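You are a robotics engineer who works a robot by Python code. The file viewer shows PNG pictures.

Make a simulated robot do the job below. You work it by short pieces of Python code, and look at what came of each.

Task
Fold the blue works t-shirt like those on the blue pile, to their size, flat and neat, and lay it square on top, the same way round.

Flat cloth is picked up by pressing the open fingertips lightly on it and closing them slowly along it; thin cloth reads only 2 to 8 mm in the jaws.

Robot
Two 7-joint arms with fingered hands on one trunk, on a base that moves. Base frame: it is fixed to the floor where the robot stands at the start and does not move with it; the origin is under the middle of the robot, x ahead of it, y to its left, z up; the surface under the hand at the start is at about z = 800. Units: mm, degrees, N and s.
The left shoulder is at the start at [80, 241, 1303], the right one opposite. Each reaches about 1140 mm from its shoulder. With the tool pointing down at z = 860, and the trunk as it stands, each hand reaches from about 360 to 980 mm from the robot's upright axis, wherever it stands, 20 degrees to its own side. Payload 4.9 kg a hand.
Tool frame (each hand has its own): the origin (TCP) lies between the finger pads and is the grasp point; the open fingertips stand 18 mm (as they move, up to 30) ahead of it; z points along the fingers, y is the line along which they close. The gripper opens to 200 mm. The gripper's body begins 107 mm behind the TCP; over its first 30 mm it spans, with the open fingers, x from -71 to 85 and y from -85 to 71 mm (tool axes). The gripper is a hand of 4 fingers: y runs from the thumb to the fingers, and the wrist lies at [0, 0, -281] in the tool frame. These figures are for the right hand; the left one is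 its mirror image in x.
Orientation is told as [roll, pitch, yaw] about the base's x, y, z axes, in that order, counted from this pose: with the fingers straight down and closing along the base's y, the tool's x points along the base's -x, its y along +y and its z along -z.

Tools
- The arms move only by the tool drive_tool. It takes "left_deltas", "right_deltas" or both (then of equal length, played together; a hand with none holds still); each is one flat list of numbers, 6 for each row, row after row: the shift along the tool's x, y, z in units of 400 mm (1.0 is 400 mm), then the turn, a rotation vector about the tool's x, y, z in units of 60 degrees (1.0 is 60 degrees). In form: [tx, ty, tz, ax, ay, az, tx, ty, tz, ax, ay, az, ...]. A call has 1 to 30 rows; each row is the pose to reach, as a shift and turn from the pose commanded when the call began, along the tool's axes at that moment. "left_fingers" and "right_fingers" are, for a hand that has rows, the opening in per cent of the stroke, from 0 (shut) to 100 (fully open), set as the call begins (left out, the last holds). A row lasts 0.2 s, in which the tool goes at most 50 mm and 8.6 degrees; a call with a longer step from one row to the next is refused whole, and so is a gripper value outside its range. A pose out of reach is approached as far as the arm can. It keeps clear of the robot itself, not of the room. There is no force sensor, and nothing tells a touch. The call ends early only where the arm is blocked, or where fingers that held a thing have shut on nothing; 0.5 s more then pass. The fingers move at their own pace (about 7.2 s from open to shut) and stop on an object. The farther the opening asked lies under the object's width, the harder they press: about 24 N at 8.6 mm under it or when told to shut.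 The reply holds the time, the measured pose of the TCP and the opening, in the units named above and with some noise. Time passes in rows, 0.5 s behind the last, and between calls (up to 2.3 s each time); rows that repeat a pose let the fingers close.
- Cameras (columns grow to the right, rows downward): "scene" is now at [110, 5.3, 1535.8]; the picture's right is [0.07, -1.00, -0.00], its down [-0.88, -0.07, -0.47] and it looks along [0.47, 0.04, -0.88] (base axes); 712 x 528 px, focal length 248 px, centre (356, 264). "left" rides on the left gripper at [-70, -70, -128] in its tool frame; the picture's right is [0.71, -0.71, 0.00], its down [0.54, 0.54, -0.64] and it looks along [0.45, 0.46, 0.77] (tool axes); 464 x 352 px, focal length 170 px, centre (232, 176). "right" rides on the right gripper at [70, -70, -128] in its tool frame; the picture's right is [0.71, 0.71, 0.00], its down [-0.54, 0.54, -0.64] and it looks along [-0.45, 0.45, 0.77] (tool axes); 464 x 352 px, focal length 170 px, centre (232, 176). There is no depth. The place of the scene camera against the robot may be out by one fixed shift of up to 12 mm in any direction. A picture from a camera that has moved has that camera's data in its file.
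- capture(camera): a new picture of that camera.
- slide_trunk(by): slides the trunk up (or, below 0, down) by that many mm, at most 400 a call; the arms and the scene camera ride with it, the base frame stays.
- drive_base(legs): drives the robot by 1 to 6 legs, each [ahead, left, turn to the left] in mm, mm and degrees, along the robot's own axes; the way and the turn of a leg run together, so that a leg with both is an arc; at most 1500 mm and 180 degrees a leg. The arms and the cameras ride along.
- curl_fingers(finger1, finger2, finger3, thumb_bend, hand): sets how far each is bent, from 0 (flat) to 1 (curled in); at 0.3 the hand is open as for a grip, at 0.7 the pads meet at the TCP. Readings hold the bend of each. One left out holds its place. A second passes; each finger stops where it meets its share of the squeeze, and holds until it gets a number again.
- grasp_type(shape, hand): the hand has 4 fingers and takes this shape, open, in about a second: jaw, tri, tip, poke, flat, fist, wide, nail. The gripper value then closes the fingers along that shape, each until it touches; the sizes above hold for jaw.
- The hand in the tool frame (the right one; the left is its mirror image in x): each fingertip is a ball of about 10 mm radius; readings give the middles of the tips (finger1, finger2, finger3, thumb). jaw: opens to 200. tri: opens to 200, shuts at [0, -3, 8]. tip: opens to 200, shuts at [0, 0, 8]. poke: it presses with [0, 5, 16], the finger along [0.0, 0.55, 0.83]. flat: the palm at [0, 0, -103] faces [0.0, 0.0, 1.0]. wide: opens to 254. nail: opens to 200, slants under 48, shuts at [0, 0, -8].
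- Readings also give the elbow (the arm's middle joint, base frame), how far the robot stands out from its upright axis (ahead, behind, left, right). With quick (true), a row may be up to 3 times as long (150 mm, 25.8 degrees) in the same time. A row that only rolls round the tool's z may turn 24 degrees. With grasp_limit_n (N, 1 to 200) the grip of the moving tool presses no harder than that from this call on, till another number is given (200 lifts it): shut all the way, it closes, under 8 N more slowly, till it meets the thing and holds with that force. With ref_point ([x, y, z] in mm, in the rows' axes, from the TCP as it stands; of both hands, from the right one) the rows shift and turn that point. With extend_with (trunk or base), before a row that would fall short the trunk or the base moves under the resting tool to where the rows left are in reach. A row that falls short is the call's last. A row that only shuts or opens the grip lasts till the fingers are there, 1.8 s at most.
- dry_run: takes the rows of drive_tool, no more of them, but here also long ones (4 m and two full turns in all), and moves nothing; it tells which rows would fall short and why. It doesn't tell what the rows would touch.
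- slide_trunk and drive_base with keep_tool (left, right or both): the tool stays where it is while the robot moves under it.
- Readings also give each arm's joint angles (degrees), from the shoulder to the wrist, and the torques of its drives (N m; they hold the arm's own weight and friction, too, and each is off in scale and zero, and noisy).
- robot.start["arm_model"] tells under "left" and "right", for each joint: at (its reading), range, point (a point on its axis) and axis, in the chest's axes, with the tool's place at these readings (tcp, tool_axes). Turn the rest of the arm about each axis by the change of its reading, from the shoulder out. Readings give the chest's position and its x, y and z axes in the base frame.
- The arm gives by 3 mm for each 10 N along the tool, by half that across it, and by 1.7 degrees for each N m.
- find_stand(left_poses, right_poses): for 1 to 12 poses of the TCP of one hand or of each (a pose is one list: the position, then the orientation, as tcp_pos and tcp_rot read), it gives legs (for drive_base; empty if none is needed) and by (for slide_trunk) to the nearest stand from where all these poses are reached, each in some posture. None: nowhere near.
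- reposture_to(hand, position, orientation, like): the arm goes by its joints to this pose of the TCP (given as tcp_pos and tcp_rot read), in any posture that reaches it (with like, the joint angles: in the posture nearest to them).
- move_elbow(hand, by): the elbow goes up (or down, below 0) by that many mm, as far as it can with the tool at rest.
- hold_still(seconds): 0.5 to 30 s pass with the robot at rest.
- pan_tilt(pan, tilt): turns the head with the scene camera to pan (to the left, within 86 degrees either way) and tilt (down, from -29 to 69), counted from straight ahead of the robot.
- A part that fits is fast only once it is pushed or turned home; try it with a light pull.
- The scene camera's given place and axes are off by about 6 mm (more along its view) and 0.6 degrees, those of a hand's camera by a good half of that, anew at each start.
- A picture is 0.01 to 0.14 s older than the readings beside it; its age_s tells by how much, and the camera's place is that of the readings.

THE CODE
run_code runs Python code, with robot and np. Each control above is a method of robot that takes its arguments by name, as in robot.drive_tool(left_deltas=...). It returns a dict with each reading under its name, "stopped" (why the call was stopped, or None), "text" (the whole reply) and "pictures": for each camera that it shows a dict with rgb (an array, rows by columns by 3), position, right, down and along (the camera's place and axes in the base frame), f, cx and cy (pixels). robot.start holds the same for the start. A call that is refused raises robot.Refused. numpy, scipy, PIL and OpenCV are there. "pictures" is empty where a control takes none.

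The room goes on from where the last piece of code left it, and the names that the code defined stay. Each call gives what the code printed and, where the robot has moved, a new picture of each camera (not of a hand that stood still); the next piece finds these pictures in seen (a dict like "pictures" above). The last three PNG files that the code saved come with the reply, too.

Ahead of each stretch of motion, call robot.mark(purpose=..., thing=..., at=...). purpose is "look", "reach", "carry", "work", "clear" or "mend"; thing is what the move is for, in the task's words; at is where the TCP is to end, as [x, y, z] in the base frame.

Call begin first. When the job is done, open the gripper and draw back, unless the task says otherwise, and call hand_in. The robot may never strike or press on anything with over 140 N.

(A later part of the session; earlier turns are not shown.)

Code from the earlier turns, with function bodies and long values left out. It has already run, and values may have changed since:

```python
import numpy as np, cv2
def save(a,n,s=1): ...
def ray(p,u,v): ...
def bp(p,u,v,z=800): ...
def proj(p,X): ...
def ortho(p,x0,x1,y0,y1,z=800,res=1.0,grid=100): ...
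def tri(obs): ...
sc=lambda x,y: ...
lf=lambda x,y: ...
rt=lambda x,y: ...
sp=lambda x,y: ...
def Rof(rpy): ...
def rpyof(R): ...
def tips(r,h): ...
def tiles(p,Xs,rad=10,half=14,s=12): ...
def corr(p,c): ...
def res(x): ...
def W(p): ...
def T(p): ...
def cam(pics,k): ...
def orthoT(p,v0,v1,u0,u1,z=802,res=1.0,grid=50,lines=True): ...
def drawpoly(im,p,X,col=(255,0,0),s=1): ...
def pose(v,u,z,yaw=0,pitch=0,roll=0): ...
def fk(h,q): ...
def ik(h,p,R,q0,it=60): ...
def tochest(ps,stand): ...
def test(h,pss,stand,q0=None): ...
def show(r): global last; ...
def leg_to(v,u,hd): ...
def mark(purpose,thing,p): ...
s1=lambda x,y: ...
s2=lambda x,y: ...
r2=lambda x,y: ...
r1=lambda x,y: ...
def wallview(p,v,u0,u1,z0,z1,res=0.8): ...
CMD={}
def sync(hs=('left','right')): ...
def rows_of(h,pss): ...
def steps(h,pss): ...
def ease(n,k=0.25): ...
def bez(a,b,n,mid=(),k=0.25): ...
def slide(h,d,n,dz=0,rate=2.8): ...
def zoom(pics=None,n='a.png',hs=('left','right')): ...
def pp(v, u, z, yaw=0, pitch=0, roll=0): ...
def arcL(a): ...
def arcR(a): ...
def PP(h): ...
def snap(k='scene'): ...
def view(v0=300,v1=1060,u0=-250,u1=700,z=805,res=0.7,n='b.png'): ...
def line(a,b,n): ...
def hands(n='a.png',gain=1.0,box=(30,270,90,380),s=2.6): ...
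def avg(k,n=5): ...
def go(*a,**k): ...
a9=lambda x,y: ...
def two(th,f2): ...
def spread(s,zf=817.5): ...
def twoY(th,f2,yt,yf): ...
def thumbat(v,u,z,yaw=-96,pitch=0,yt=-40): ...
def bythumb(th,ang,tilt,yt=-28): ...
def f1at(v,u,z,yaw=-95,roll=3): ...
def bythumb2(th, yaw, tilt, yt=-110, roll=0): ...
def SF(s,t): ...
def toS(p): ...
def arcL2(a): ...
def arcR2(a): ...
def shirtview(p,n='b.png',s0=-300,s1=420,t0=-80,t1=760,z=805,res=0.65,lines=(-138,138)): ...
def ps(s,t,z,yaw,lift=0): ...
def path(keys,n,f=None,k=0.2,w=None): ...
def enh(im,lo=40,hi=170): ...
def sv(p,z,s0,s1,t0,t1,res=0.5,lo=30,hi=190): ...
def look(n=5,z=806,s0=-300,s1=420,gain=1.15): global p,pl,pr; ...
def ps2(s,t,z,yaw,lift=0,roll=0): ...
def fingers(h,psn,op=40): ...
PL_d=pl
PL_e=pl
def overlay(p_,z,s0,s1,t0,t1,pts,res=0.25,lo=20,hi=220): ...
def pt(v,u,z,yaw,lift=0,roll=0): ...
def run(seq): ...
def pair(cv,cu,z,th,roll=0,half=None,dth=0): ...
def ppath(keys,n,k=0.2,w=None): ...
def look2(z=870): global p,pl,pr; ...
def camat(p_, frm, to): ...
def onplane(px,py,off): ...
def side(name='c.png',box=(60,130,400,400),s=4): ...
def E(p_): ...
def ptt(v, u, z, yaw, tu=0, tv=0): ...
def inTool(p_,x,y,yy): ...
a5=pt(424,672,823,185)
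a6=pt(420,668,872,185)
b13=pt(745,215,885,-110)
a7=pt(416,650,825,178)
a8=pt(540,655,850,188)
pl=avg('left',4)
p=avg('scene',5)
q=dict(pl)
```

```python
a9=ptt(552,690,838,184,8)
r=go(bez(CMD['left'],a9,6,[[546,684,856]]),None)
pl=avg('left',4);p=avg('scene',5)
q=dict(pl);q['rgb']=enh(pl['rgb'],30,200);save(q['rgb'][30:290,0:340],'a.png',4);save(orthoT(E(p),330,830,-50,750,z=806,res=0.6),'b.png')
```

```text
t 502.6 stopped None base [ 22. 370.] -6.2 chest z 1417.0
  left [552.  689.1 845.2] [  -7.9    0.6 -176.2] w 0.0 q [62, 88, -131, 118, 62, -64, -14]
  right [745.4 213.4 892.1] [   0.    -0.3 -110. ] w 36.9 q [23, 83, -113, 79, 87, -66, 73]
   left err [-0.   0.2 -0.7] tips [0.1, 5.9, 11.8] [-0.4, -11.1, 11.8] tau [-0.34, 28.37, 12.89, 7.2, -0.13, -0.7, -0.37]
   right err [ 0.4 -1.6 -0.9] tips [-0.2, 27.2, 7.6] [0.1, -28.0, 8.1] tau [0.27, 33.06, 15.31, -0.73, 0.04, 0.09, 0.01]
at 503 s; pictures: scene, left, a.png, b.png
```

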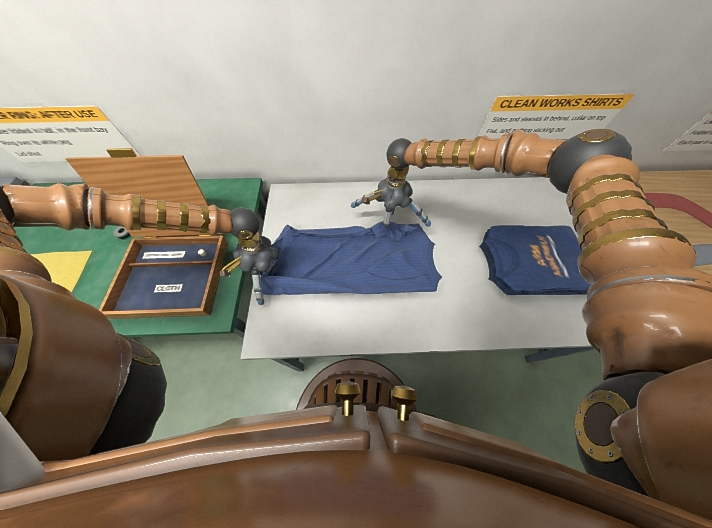

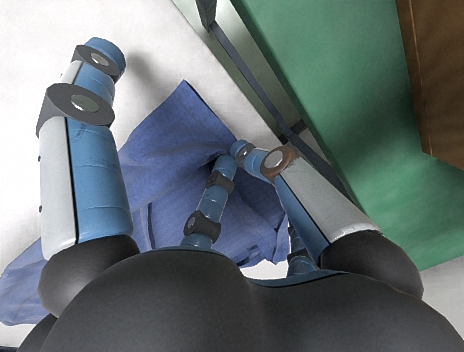

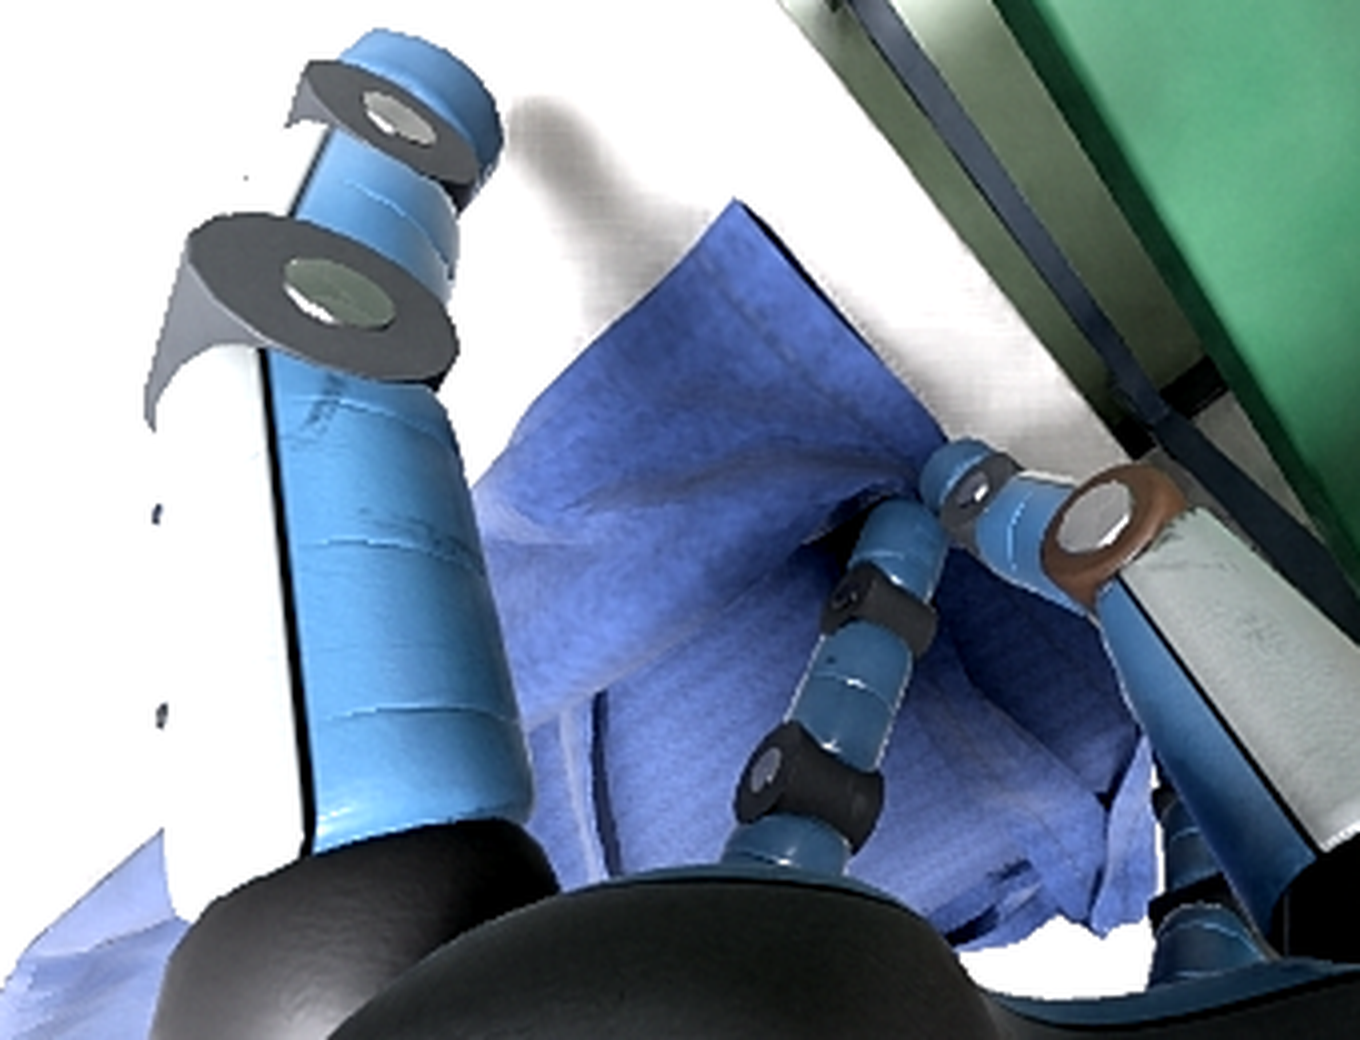

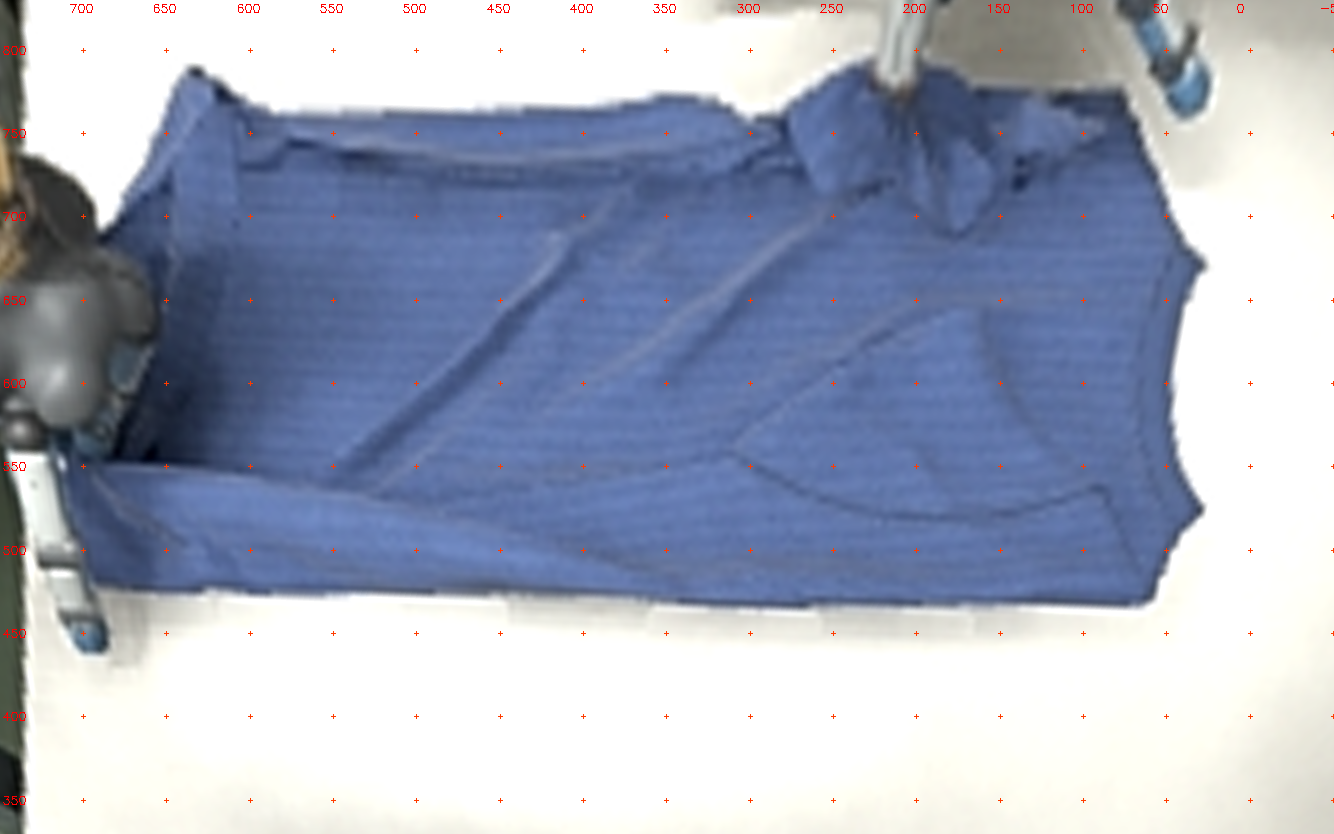

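```python
a10=ptt(557,687,824,184,8)
r=go(bez(CMD['left'],a10,3),None)
a11=ptt(558,682,872,184,6);a12=pt(760,625,895,165)
mark('reach','far hem corner of the blue works t-shirt',[760,625,895])
r=go([a10]*5+bez(a10,a11,4)+bez(a11,a12,11,[[660,660,915]]),None,lf=30)
pl=avg('left',6);p=avg('scene',5);pr=avg('right',5)
q=dict(pl);q['rgb']=enh(pl['rgb'],30,200);save(q['rgb'][30:290,60:400],'a.png',4);save(orthoT(E(p),330,830,-50,750,z=806,res=0.6),'b.png');save(orthoT(q,600,860,480,740,z=808,res=0.3),'c.png')
```

```text
t 503.8 stopped None base [ 22. 370.] -6.2 chest z 1416.5
  left [557.  686.2 831.2] [  -7.9    0.6 -176.2] w 0.0 q [61, 86, -132, 116, 62, -63, -14]
  right [745.3 213.5 892.2] [   0.    -0.3 -110. ] w 36.9 q [23, 83, -113, 80, 87, -66, 73]
   left err [ 0.   0.3 -0.7] tips [0.1, 5.9, 11.8] [-0.4, -11.1, 11.8] tau [-1.04, 27.45, 13.41, 5.98, -0.18, -0.5, -0.45]
   right err [ 0.3 -1.5 -0.8] tips [-0.2, 27.2, 7.6] [0.1, -28.0, 8.1] tau [0.51, 32.91, 15.24, -1.37, 0.03, 0.18, 0.1]
t 509.0 stopped None base [ 22. 370.] -6.2 chest z 1413.0
  left [760.2 624.7 902.8] [-2.000e-01  1.000e-01  1.652e+02] w 30.5 q [48, 88, -118, 90, 87, -62, -56]
  right [745.3 213.5 892.3] [   0.    -0.3 -110. ] w 36.9 q [23, 84, -113, 80, 87, -66, 73]
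   left err [ 0.2 -0.3 -0.2] tips [0.2, 25.4, 7.9] [0.2, -25.0, 7.8] tau [0.77, 33.66, 15.58, 3.09, -0.09, -0.24, -0.34]
   right err [ 0.3 -1.5 -0.7] tips [-0.2, 27.2, 7.6] [0.1, -28.0, 8.1] tau [0.91, 32.55, 14.94, -1.75, 0.13, 0.12, -0.08]
at 509 s; pictures: scene, left, a.png, b.png, c.png
```

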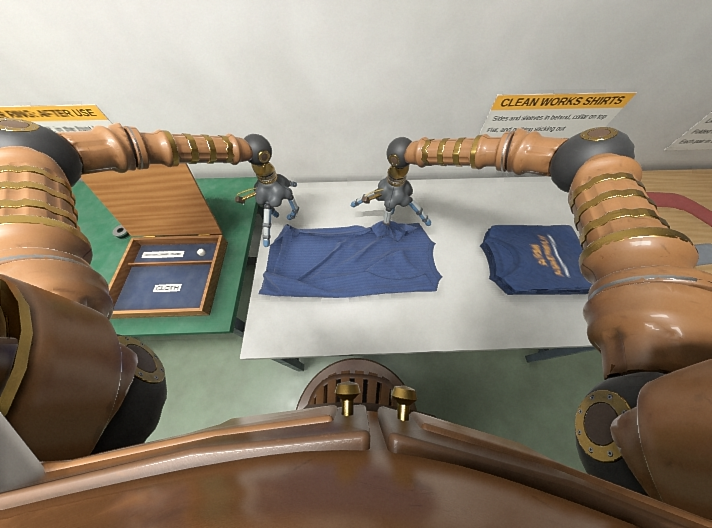

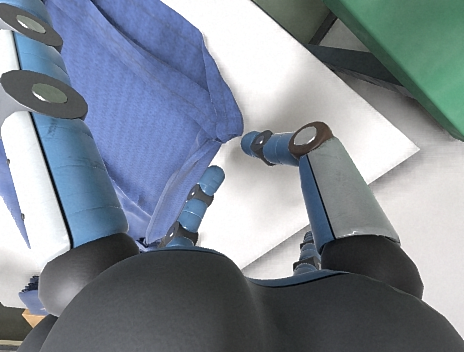

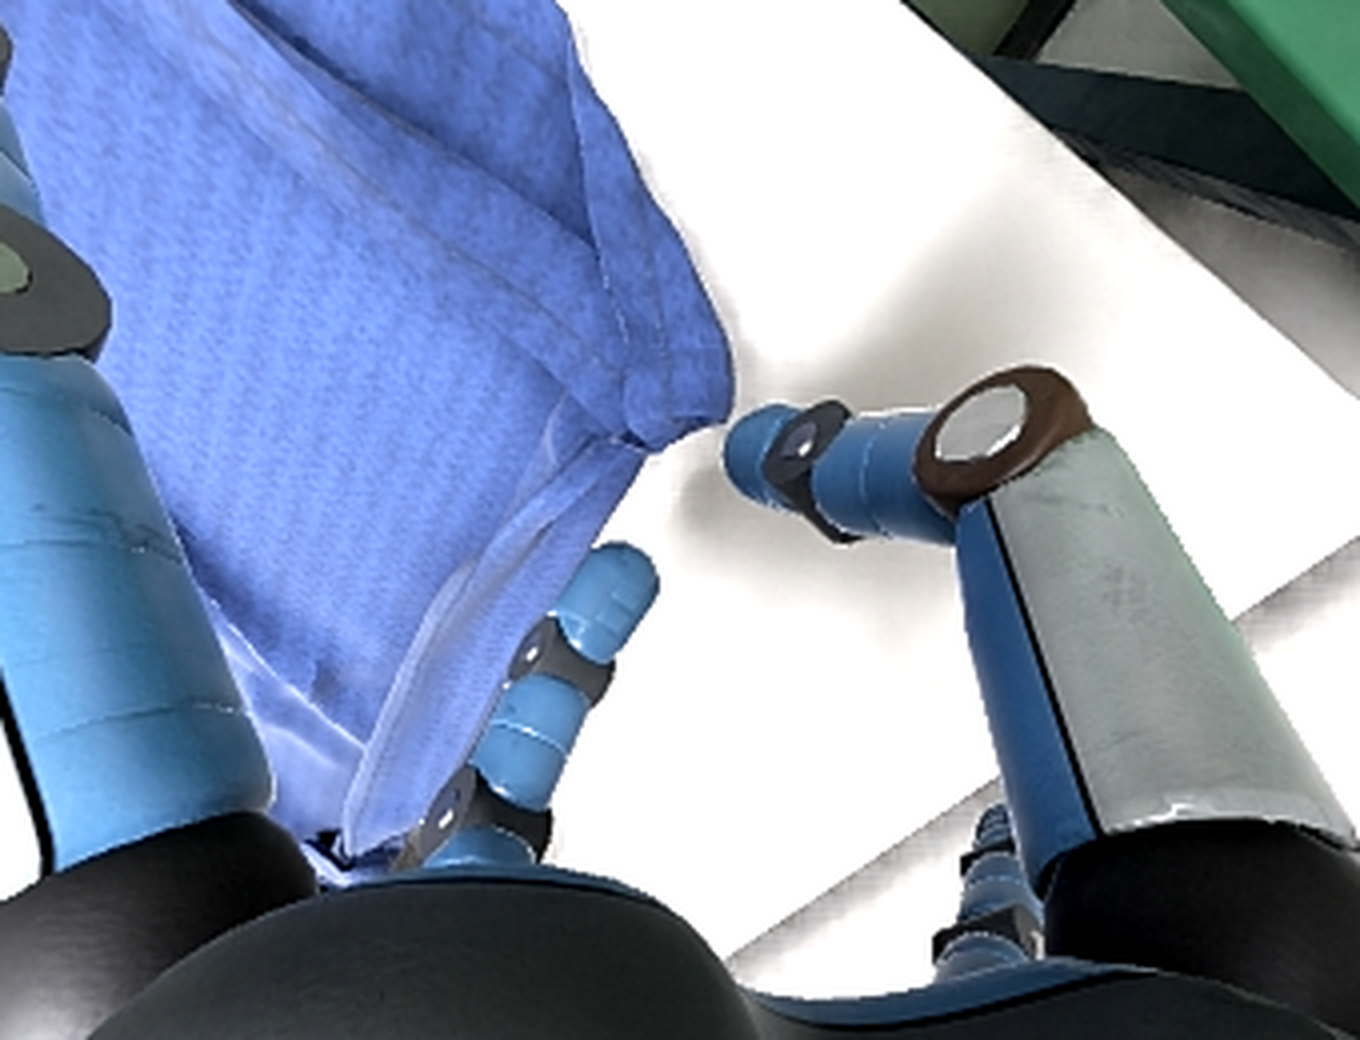

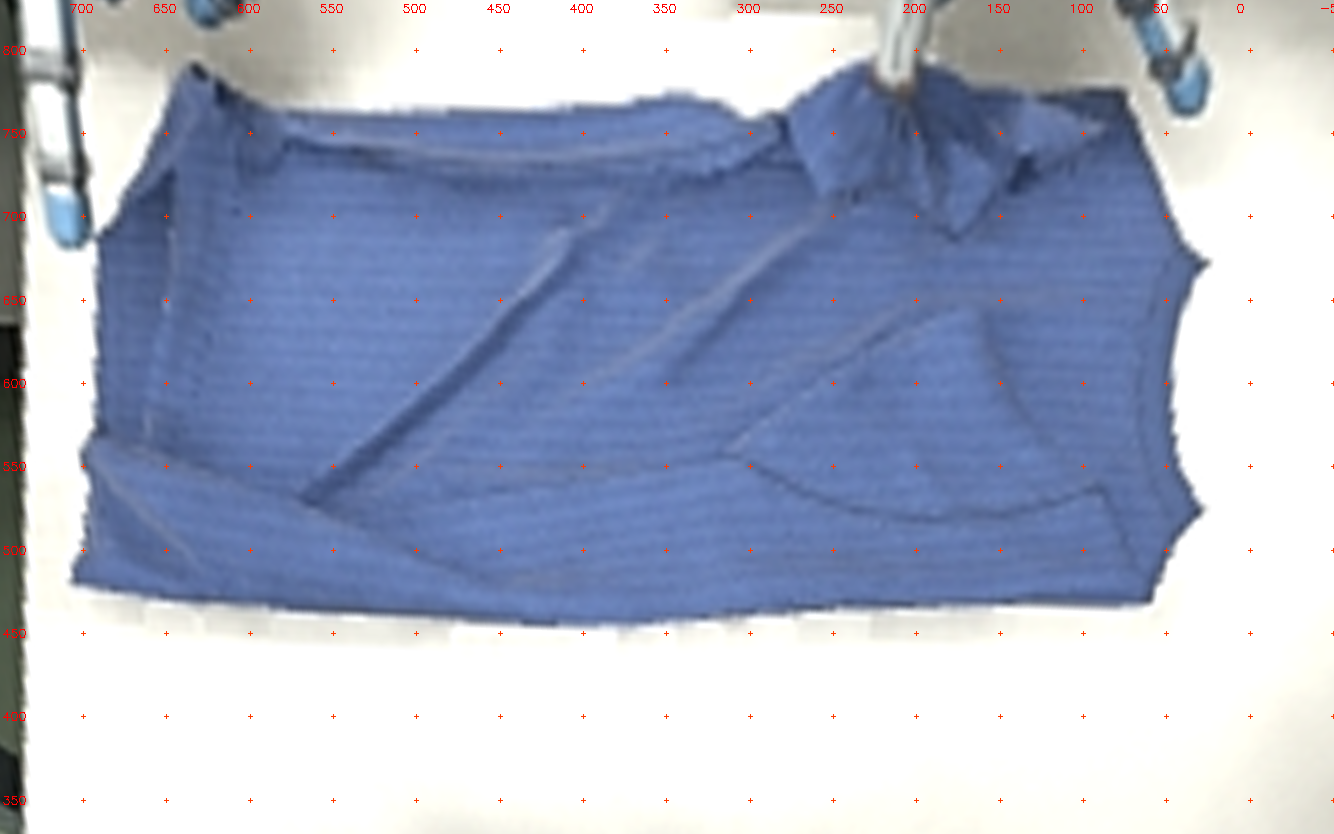

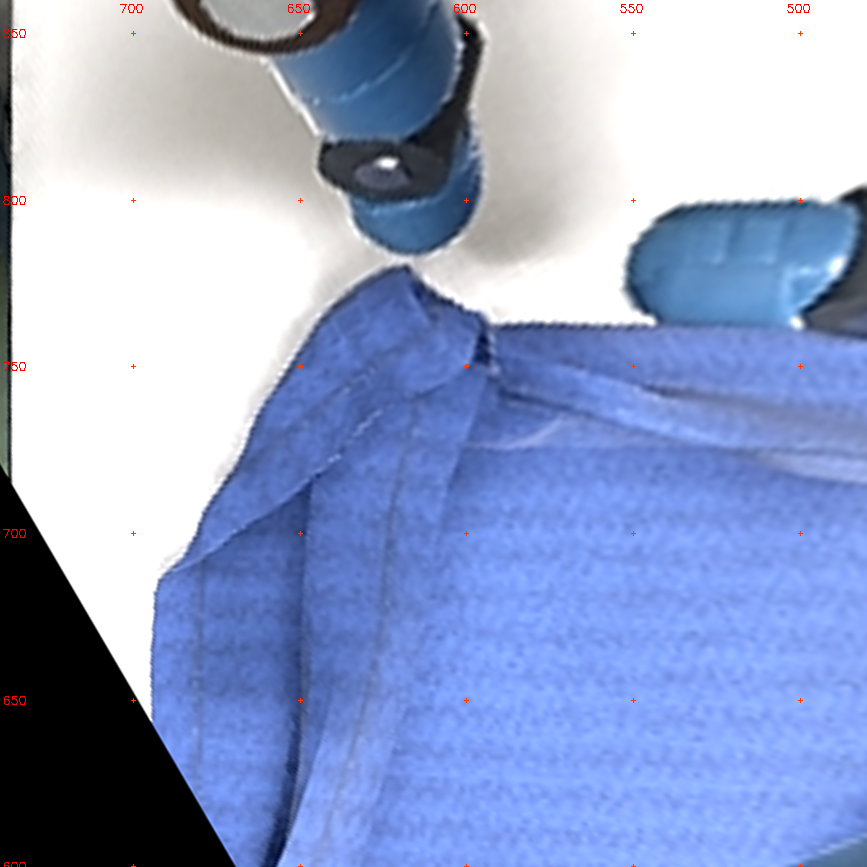

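```python
q=dict(pr);q['rgb']=enh(pr['rgb'],20,170);save(q['rgb'][0:240,60:340],'a.png',5);save(orthoT(q,580,860,20,380,z=815,res=0.3),'b.png');print(T(pr['position']))
save(enh(p['rgb'][205:275,345:445],10,150),'c.png',13)
```

```text
[ 700.29919157  304.56194835 1018.47461838]
at 509 s; pictures: a.png, b.png, c.png
```

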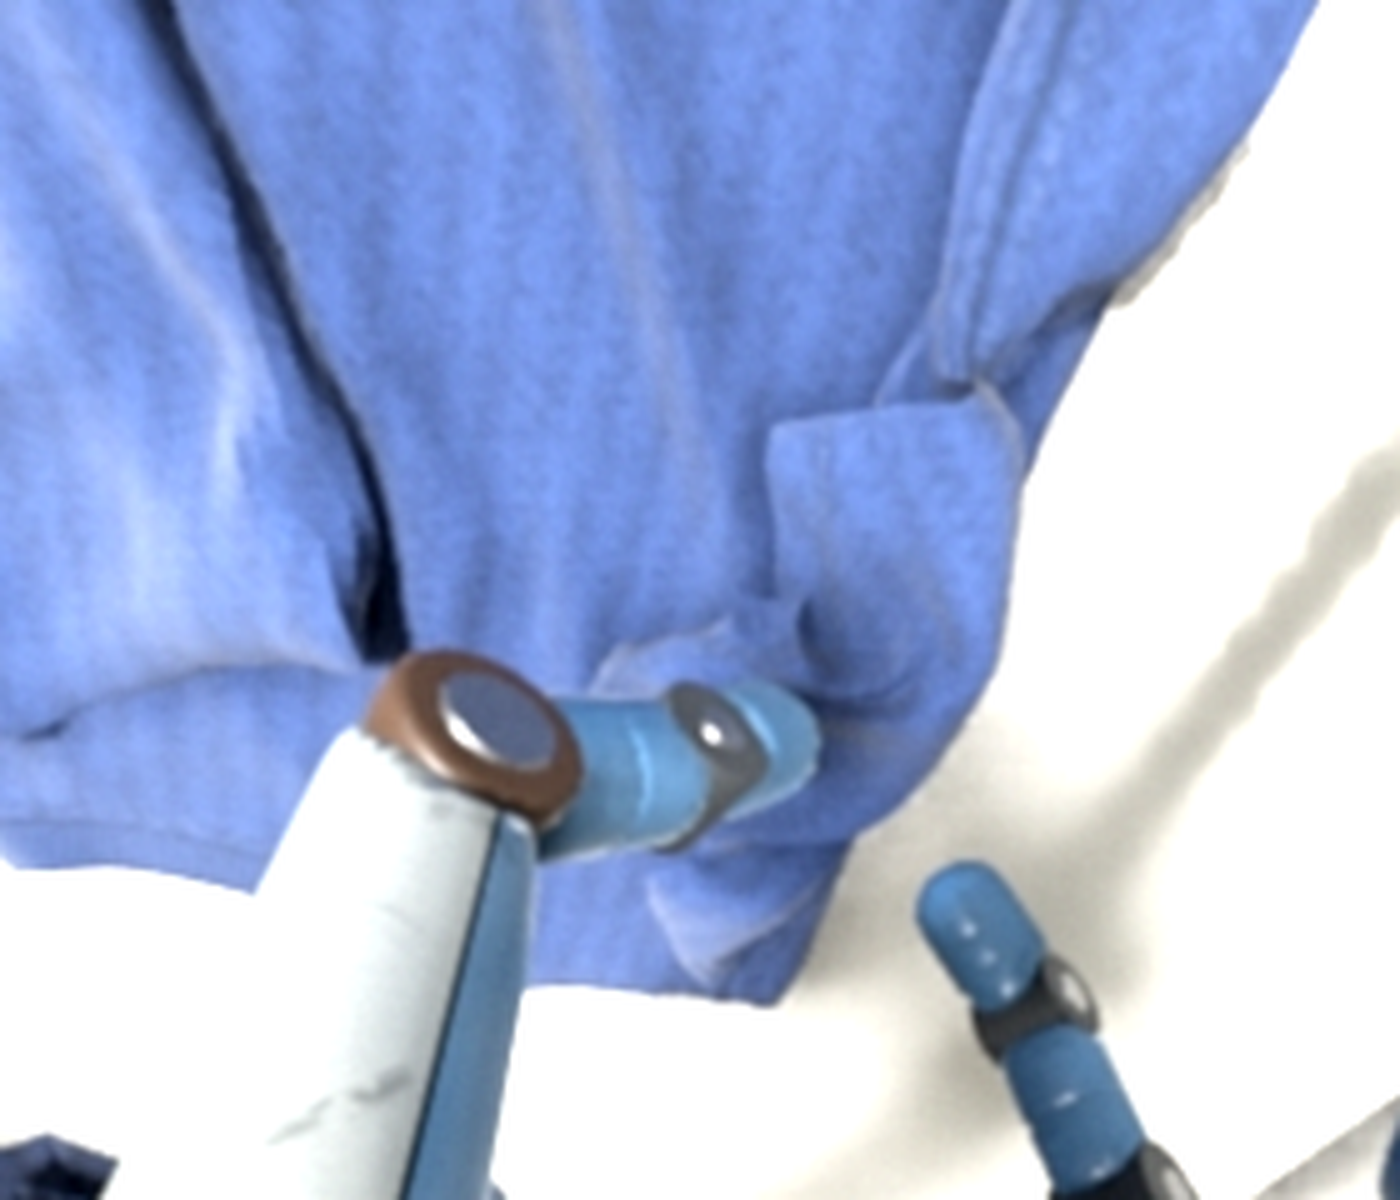

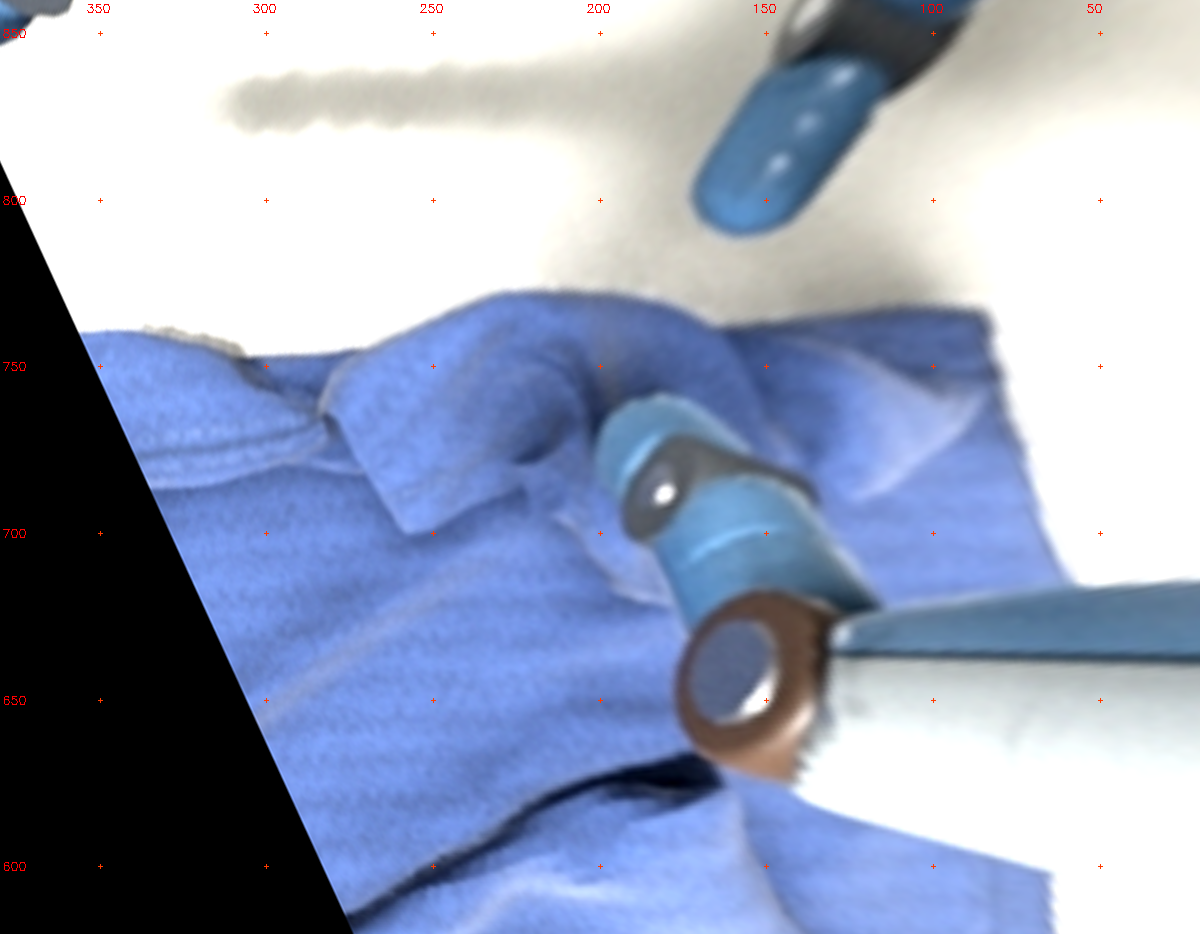

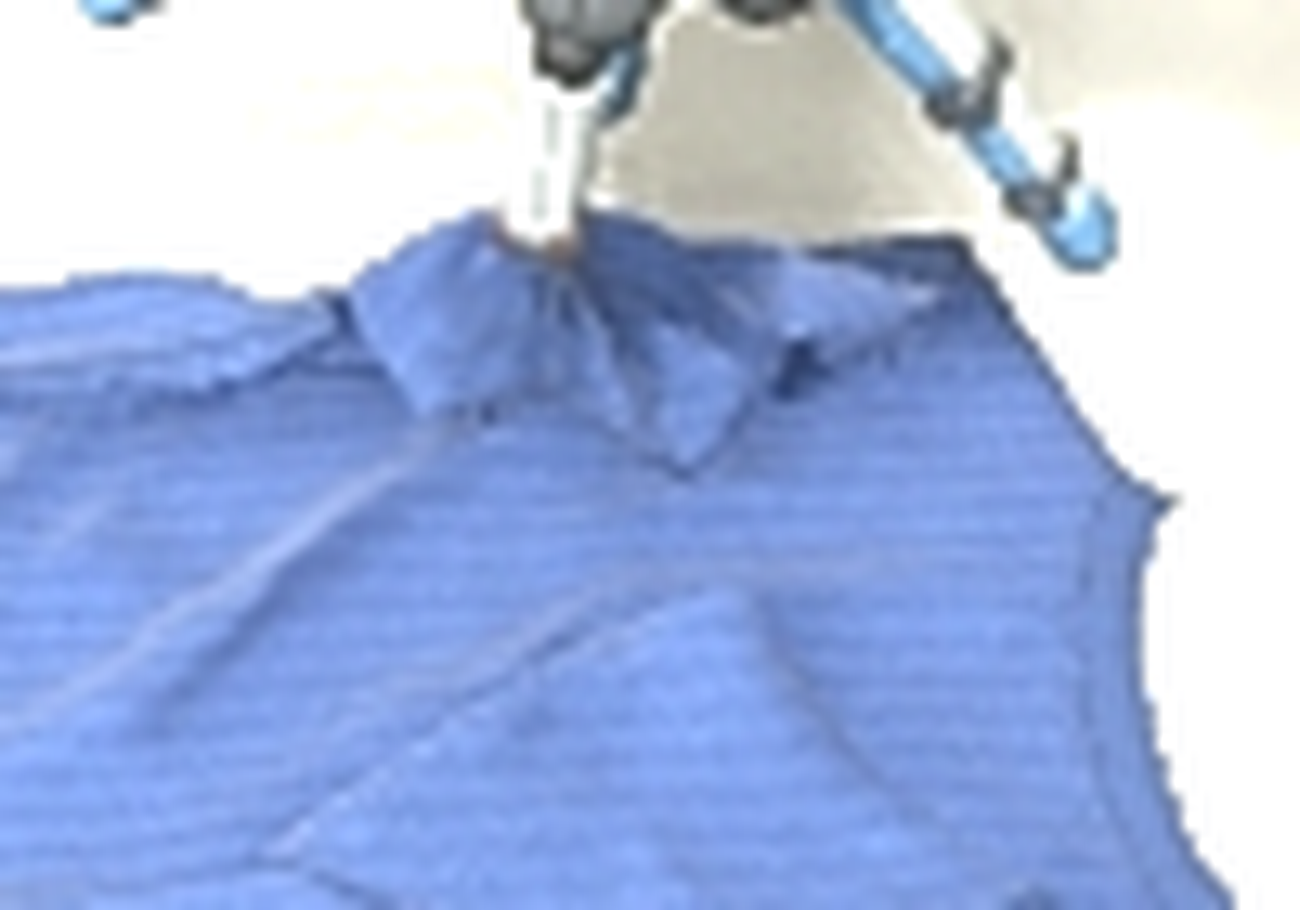

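```python
a1=pt(757,606,828,203);b1=pt(719,208,824,-165)
mark('reach','far flap of the blue works t-shirt',[757,606,828])
r=go(bez(CMD['left'],a1,10,[[757,607,870]]),bez(CMD['right'],b1,10,[[720,208,865]]),lf=32,rf=37)
r=go([a1]*3,[b1]*3,lf=0,rf=0,grasp_limit_n=8)
a2=pt(722,668,868,185);b2=pt(630,228,875,-175)
mark('work','far flap of the blue works t-shirt',[665,688,824])
r=go(bez(a1,a2,11,[[755,630,870]]),bez(b1,b2,11,[[705,210,880]]))
pl=avg('left',3);pr=avg('right',3);p=avg('scene',5)
save(np.hstack([pl['rgb'],pr['rgb']]),'c.png',2);save(orthoT(E(p),330,830,-50,750,z=806,res=0.6),'b.png')
```

```text
t 511.5 stopped None base [ 22. 370.] -6.2 chest z 1416.3
  left [757.2 605.5 835.9] [   0.2   -0.2 -157. ] w 31.4 q [45, 82, -120, 85, 84, -59, -17]
  right [719.  206.8 831.1] [-2.000e-01 -1.000e-01 -1.648e+02] w 37.7 q [24, 78, -116, 80, 82, -63, 129]
   left err [ 0.2 -0.5 -0.1] tips [-0.2, 25.6, 7.7] [0.2, -25.0, 7.8] tau [0.03, 33.1, 14.84, 3.84, -0.18, -0.22, -0.48]
   right err [ 0.  -1.2 -0.9] tips [-0.2, 27.2, 7.6] [-0.4, -28.5, 8.3] tau [1.05, 31.54, 14.37, -0.51, 0.02, 0.26, -0.09]
t 514.6 stopped None base [ 22. 370.] -6.2 chest z 1416.3
  left [757.3 606.2 835.6] [   0.2   -0.2 -157. ] w 0.0 q [45, 82, -120, 84, 84, -59, -18]
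  right [719.1 206.7 831.5] [-2.000e-01 -1.000e-01 -1.647e+02] w 0.0 q [24, 78, -116, 80, 82, -63, 129]
   left err [ 0.3  0.2 -0.4] tips [0.7, 7.4, 12.1] [-0.1, -7.0, 9.6] tau [-0.9, 33.4, 15.11, 3.57, 0.04, -0.26, -0.41]
   right err [ 0.1 -1.3 -0.5] tips [0.9, 9.3, 12.7] [0.2, -11.0, 11.8] tau [-0.1, 31.83, 14.2, -1.07, 0.0, 0.21, 0.01]
t 517.5 stopped None base [ 22. 370.] -6.2 chest z 1417.9
  left [722.4 667.8 875.4] [ 0.000e+00  1.000e-01 -1.752e+02] w 0.0 q [54, 87, -121, 94, 84, -59, -36]
  right [629.4 226.7 882.8] [ 2.000e-01 -1.000e-01 -1.748e+02] w 0.0 q [30, 82, -116, 100, 77, -66, 154]
   left err [ 0.4 -0.2 -0.6] tips [-0.5, 9.1, 9.8] [-0.4, -7.3, 8.4] tau [-1.3, 33.13, 15.91, 4.15, -0.18, -0.47, -0.43]
   right err [-0.6 -1.3 -0.2] tips [0.9, 9.3, 12.7] [0.2, -11.0, 11.8] tau [0.94, 27.83, 14.73, 1.4, -0.03, 0.17, 0.0]
at 518 s; pictures: scene, right, left, c.png, b.png
```

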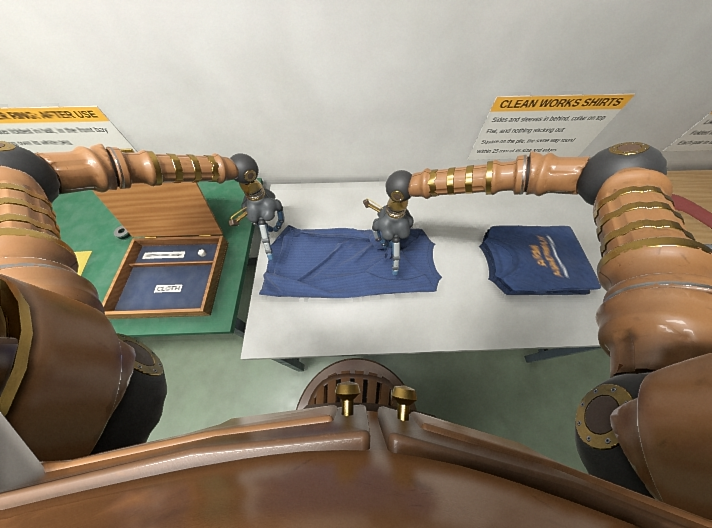

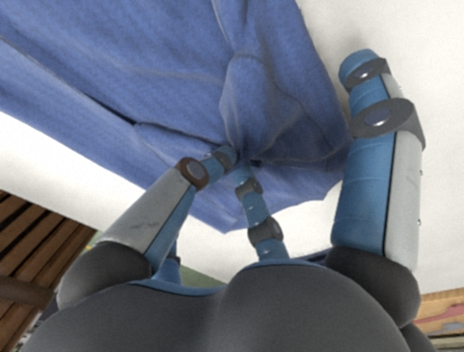

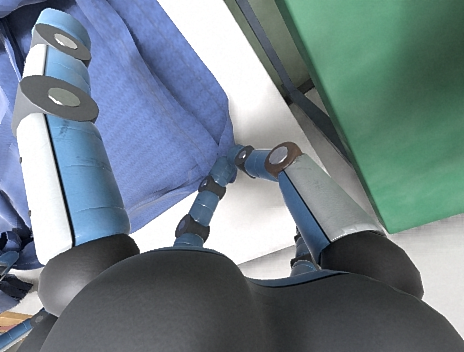

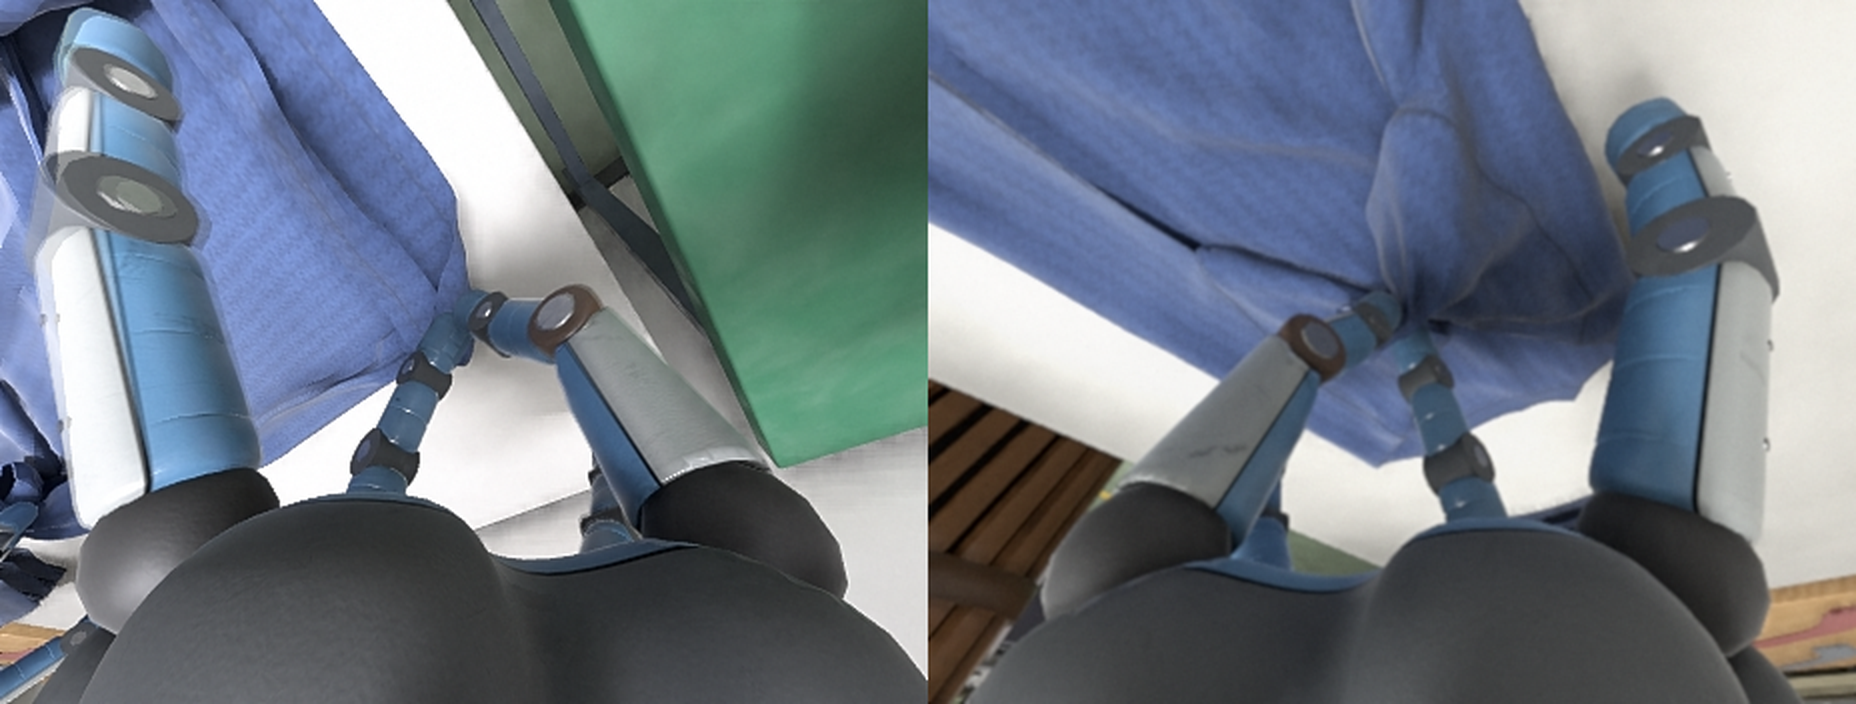

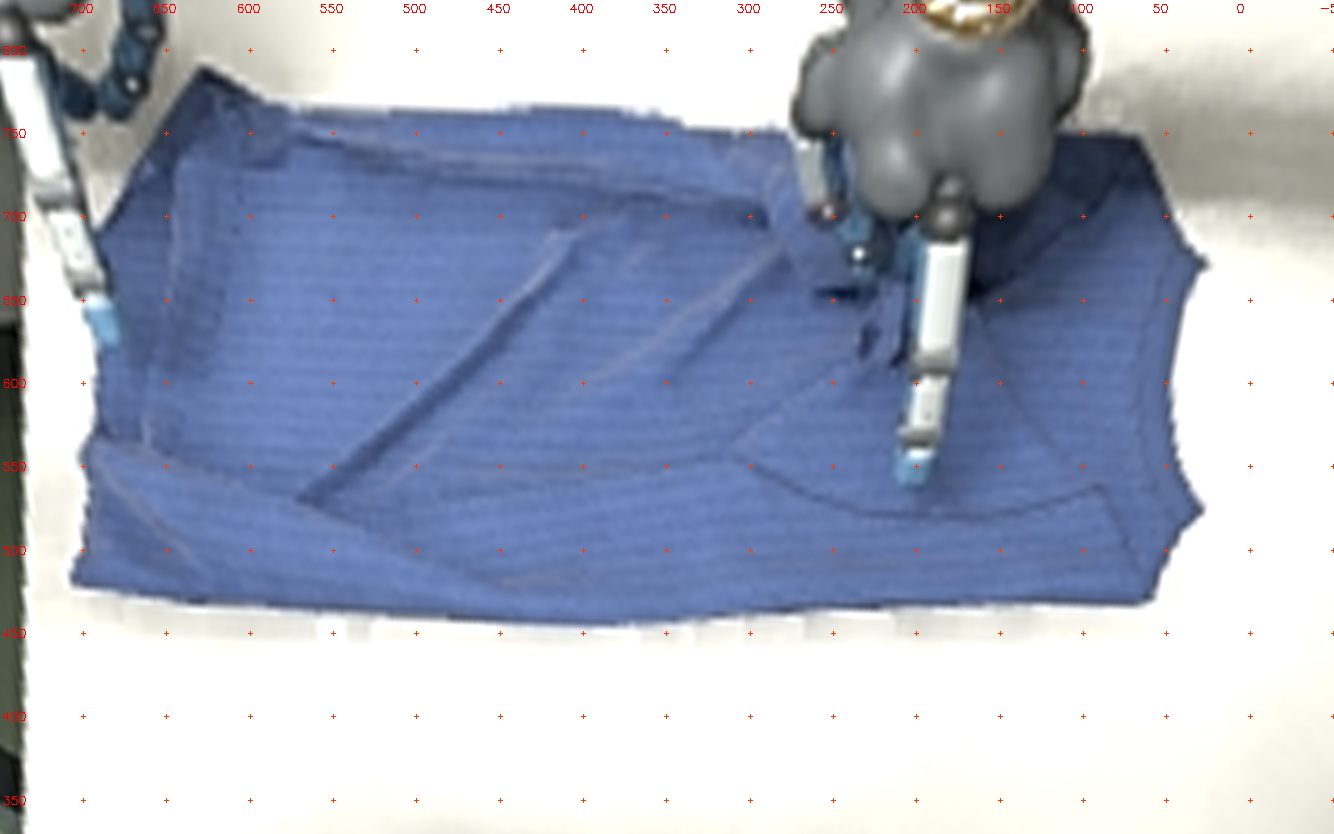

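```python
a1=pt(754,617,820.5,175)
mark('mend','far hem corner of the blue works t-shirt',[754,617,821])
r=go(bez(CMD['left'],a1,10,[[752,620,875]]),None,lf=36)
s1=snap('left')
r=go([a1]*3,None,lf=0,grasp_limit_n=8)
a2=pt(735,660,862,170)
r=go(bez(a1,a2,7,[[754,625,855]]),None)
pl=avg('left',3);p=avg('scene',5)
save(np.hstack([s1['rgb'][60:260,130:360],pl['rgb'][60:260,130:360]]),'c.png',3.5);save(orthoT(E(p),330,830,-50,750,z=806,res=0.6),'b.png')
```

```text
t 520.4 stopped None base [ 22. 370.] -6.2 chest z 1416.9
  left [753.8 617.  828.3] [1.000e-01 1.000e-01 1.752e+02] w 37.3 q [46, 82, -121, 84, 83, -58, -46]
  right [629.4 226.6 882.9] [ 1.000e-01 -1.000e-01 -1.748e+02] w 0.0 q [30, 82, -116, 100, 77, -66, 154]
   left err [-0.2 -0.  -0.2] tips [-0.4, 28.1, 8.0] [0.4, -28.1, 7.2] tau [-0.4, 33.54, 15.57, 4.43, -0.1, -0.17, -0.29]
   right err [-0.6 -1.4 -0.1] tips [0.9, 9.3, 12.7] [0.2, -11.0, 11.8] tau [-0.02, 28.65, 15.15, 0.93, 0.04, 0.18, -0.07]
t 523.2 stopped None base [ 22. 370.] -6.2 chest z 1416.9
  left [754.1 616.9 828.8] [1.000e-01 1.000e-01 1.752e+02] w 0.0 q [46, 82, -121, 84, 83, -58, -46]
  right [629.5 226.5 882.8] [ 1.000e-01 -1.000e-01 -1.748e+02] w 0.0 q [30, 82, -116, 100, 77, -66, 154]
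   left err [ 0.1 -0.1  0.3] tips [0.1, 8.0, 13.1] [-0.4, -10.5, 11.5] tau [-0.67, 33.58, 15.05, 3.63, -0.08, -0.31, -0.35]
   right err [-0.5 -1.5 -0.2] tips [0.9, 9.3, 12.7] [0.2, -11.0, 11.8] tau [0.45, 28.01, 15.57, 0.4, -0.02, 0.22, -0.07]
t 525.2 stopped None base [ 22. 370.] -6.2 chest z 1417.4
  left [735.4 659.9 869.8] [ -0.3   0.3 170.2] w 0.0 q [52, 86, -121, 92, 84, -59, -51]
  right [629.6 226.5 882.7] [ 1.000e-01 -1.000e-01 -1.748e+02] w 0.0 q [30, 82, -116, 100, 77, -66, 154]
   left err [ 0.4 -0.1 -0.2] tips [0.1, 8.0, 13.1] [-0.4, -10.5, 11.5] tau [-0.83, 32.11, 16.52, 3.34, 0.0, -0.28, -0.46]
   right err [-0.4 -1.5 -0.3] tips [0.9, 9.3, 12.7] [0.2, -11.0, 11.8] tau [-0.32, 28.37, 15.56, 1.17, -0.02, 0.06, -0.04]
at 528 s; pictures: scene, left, c.png, b.png
```

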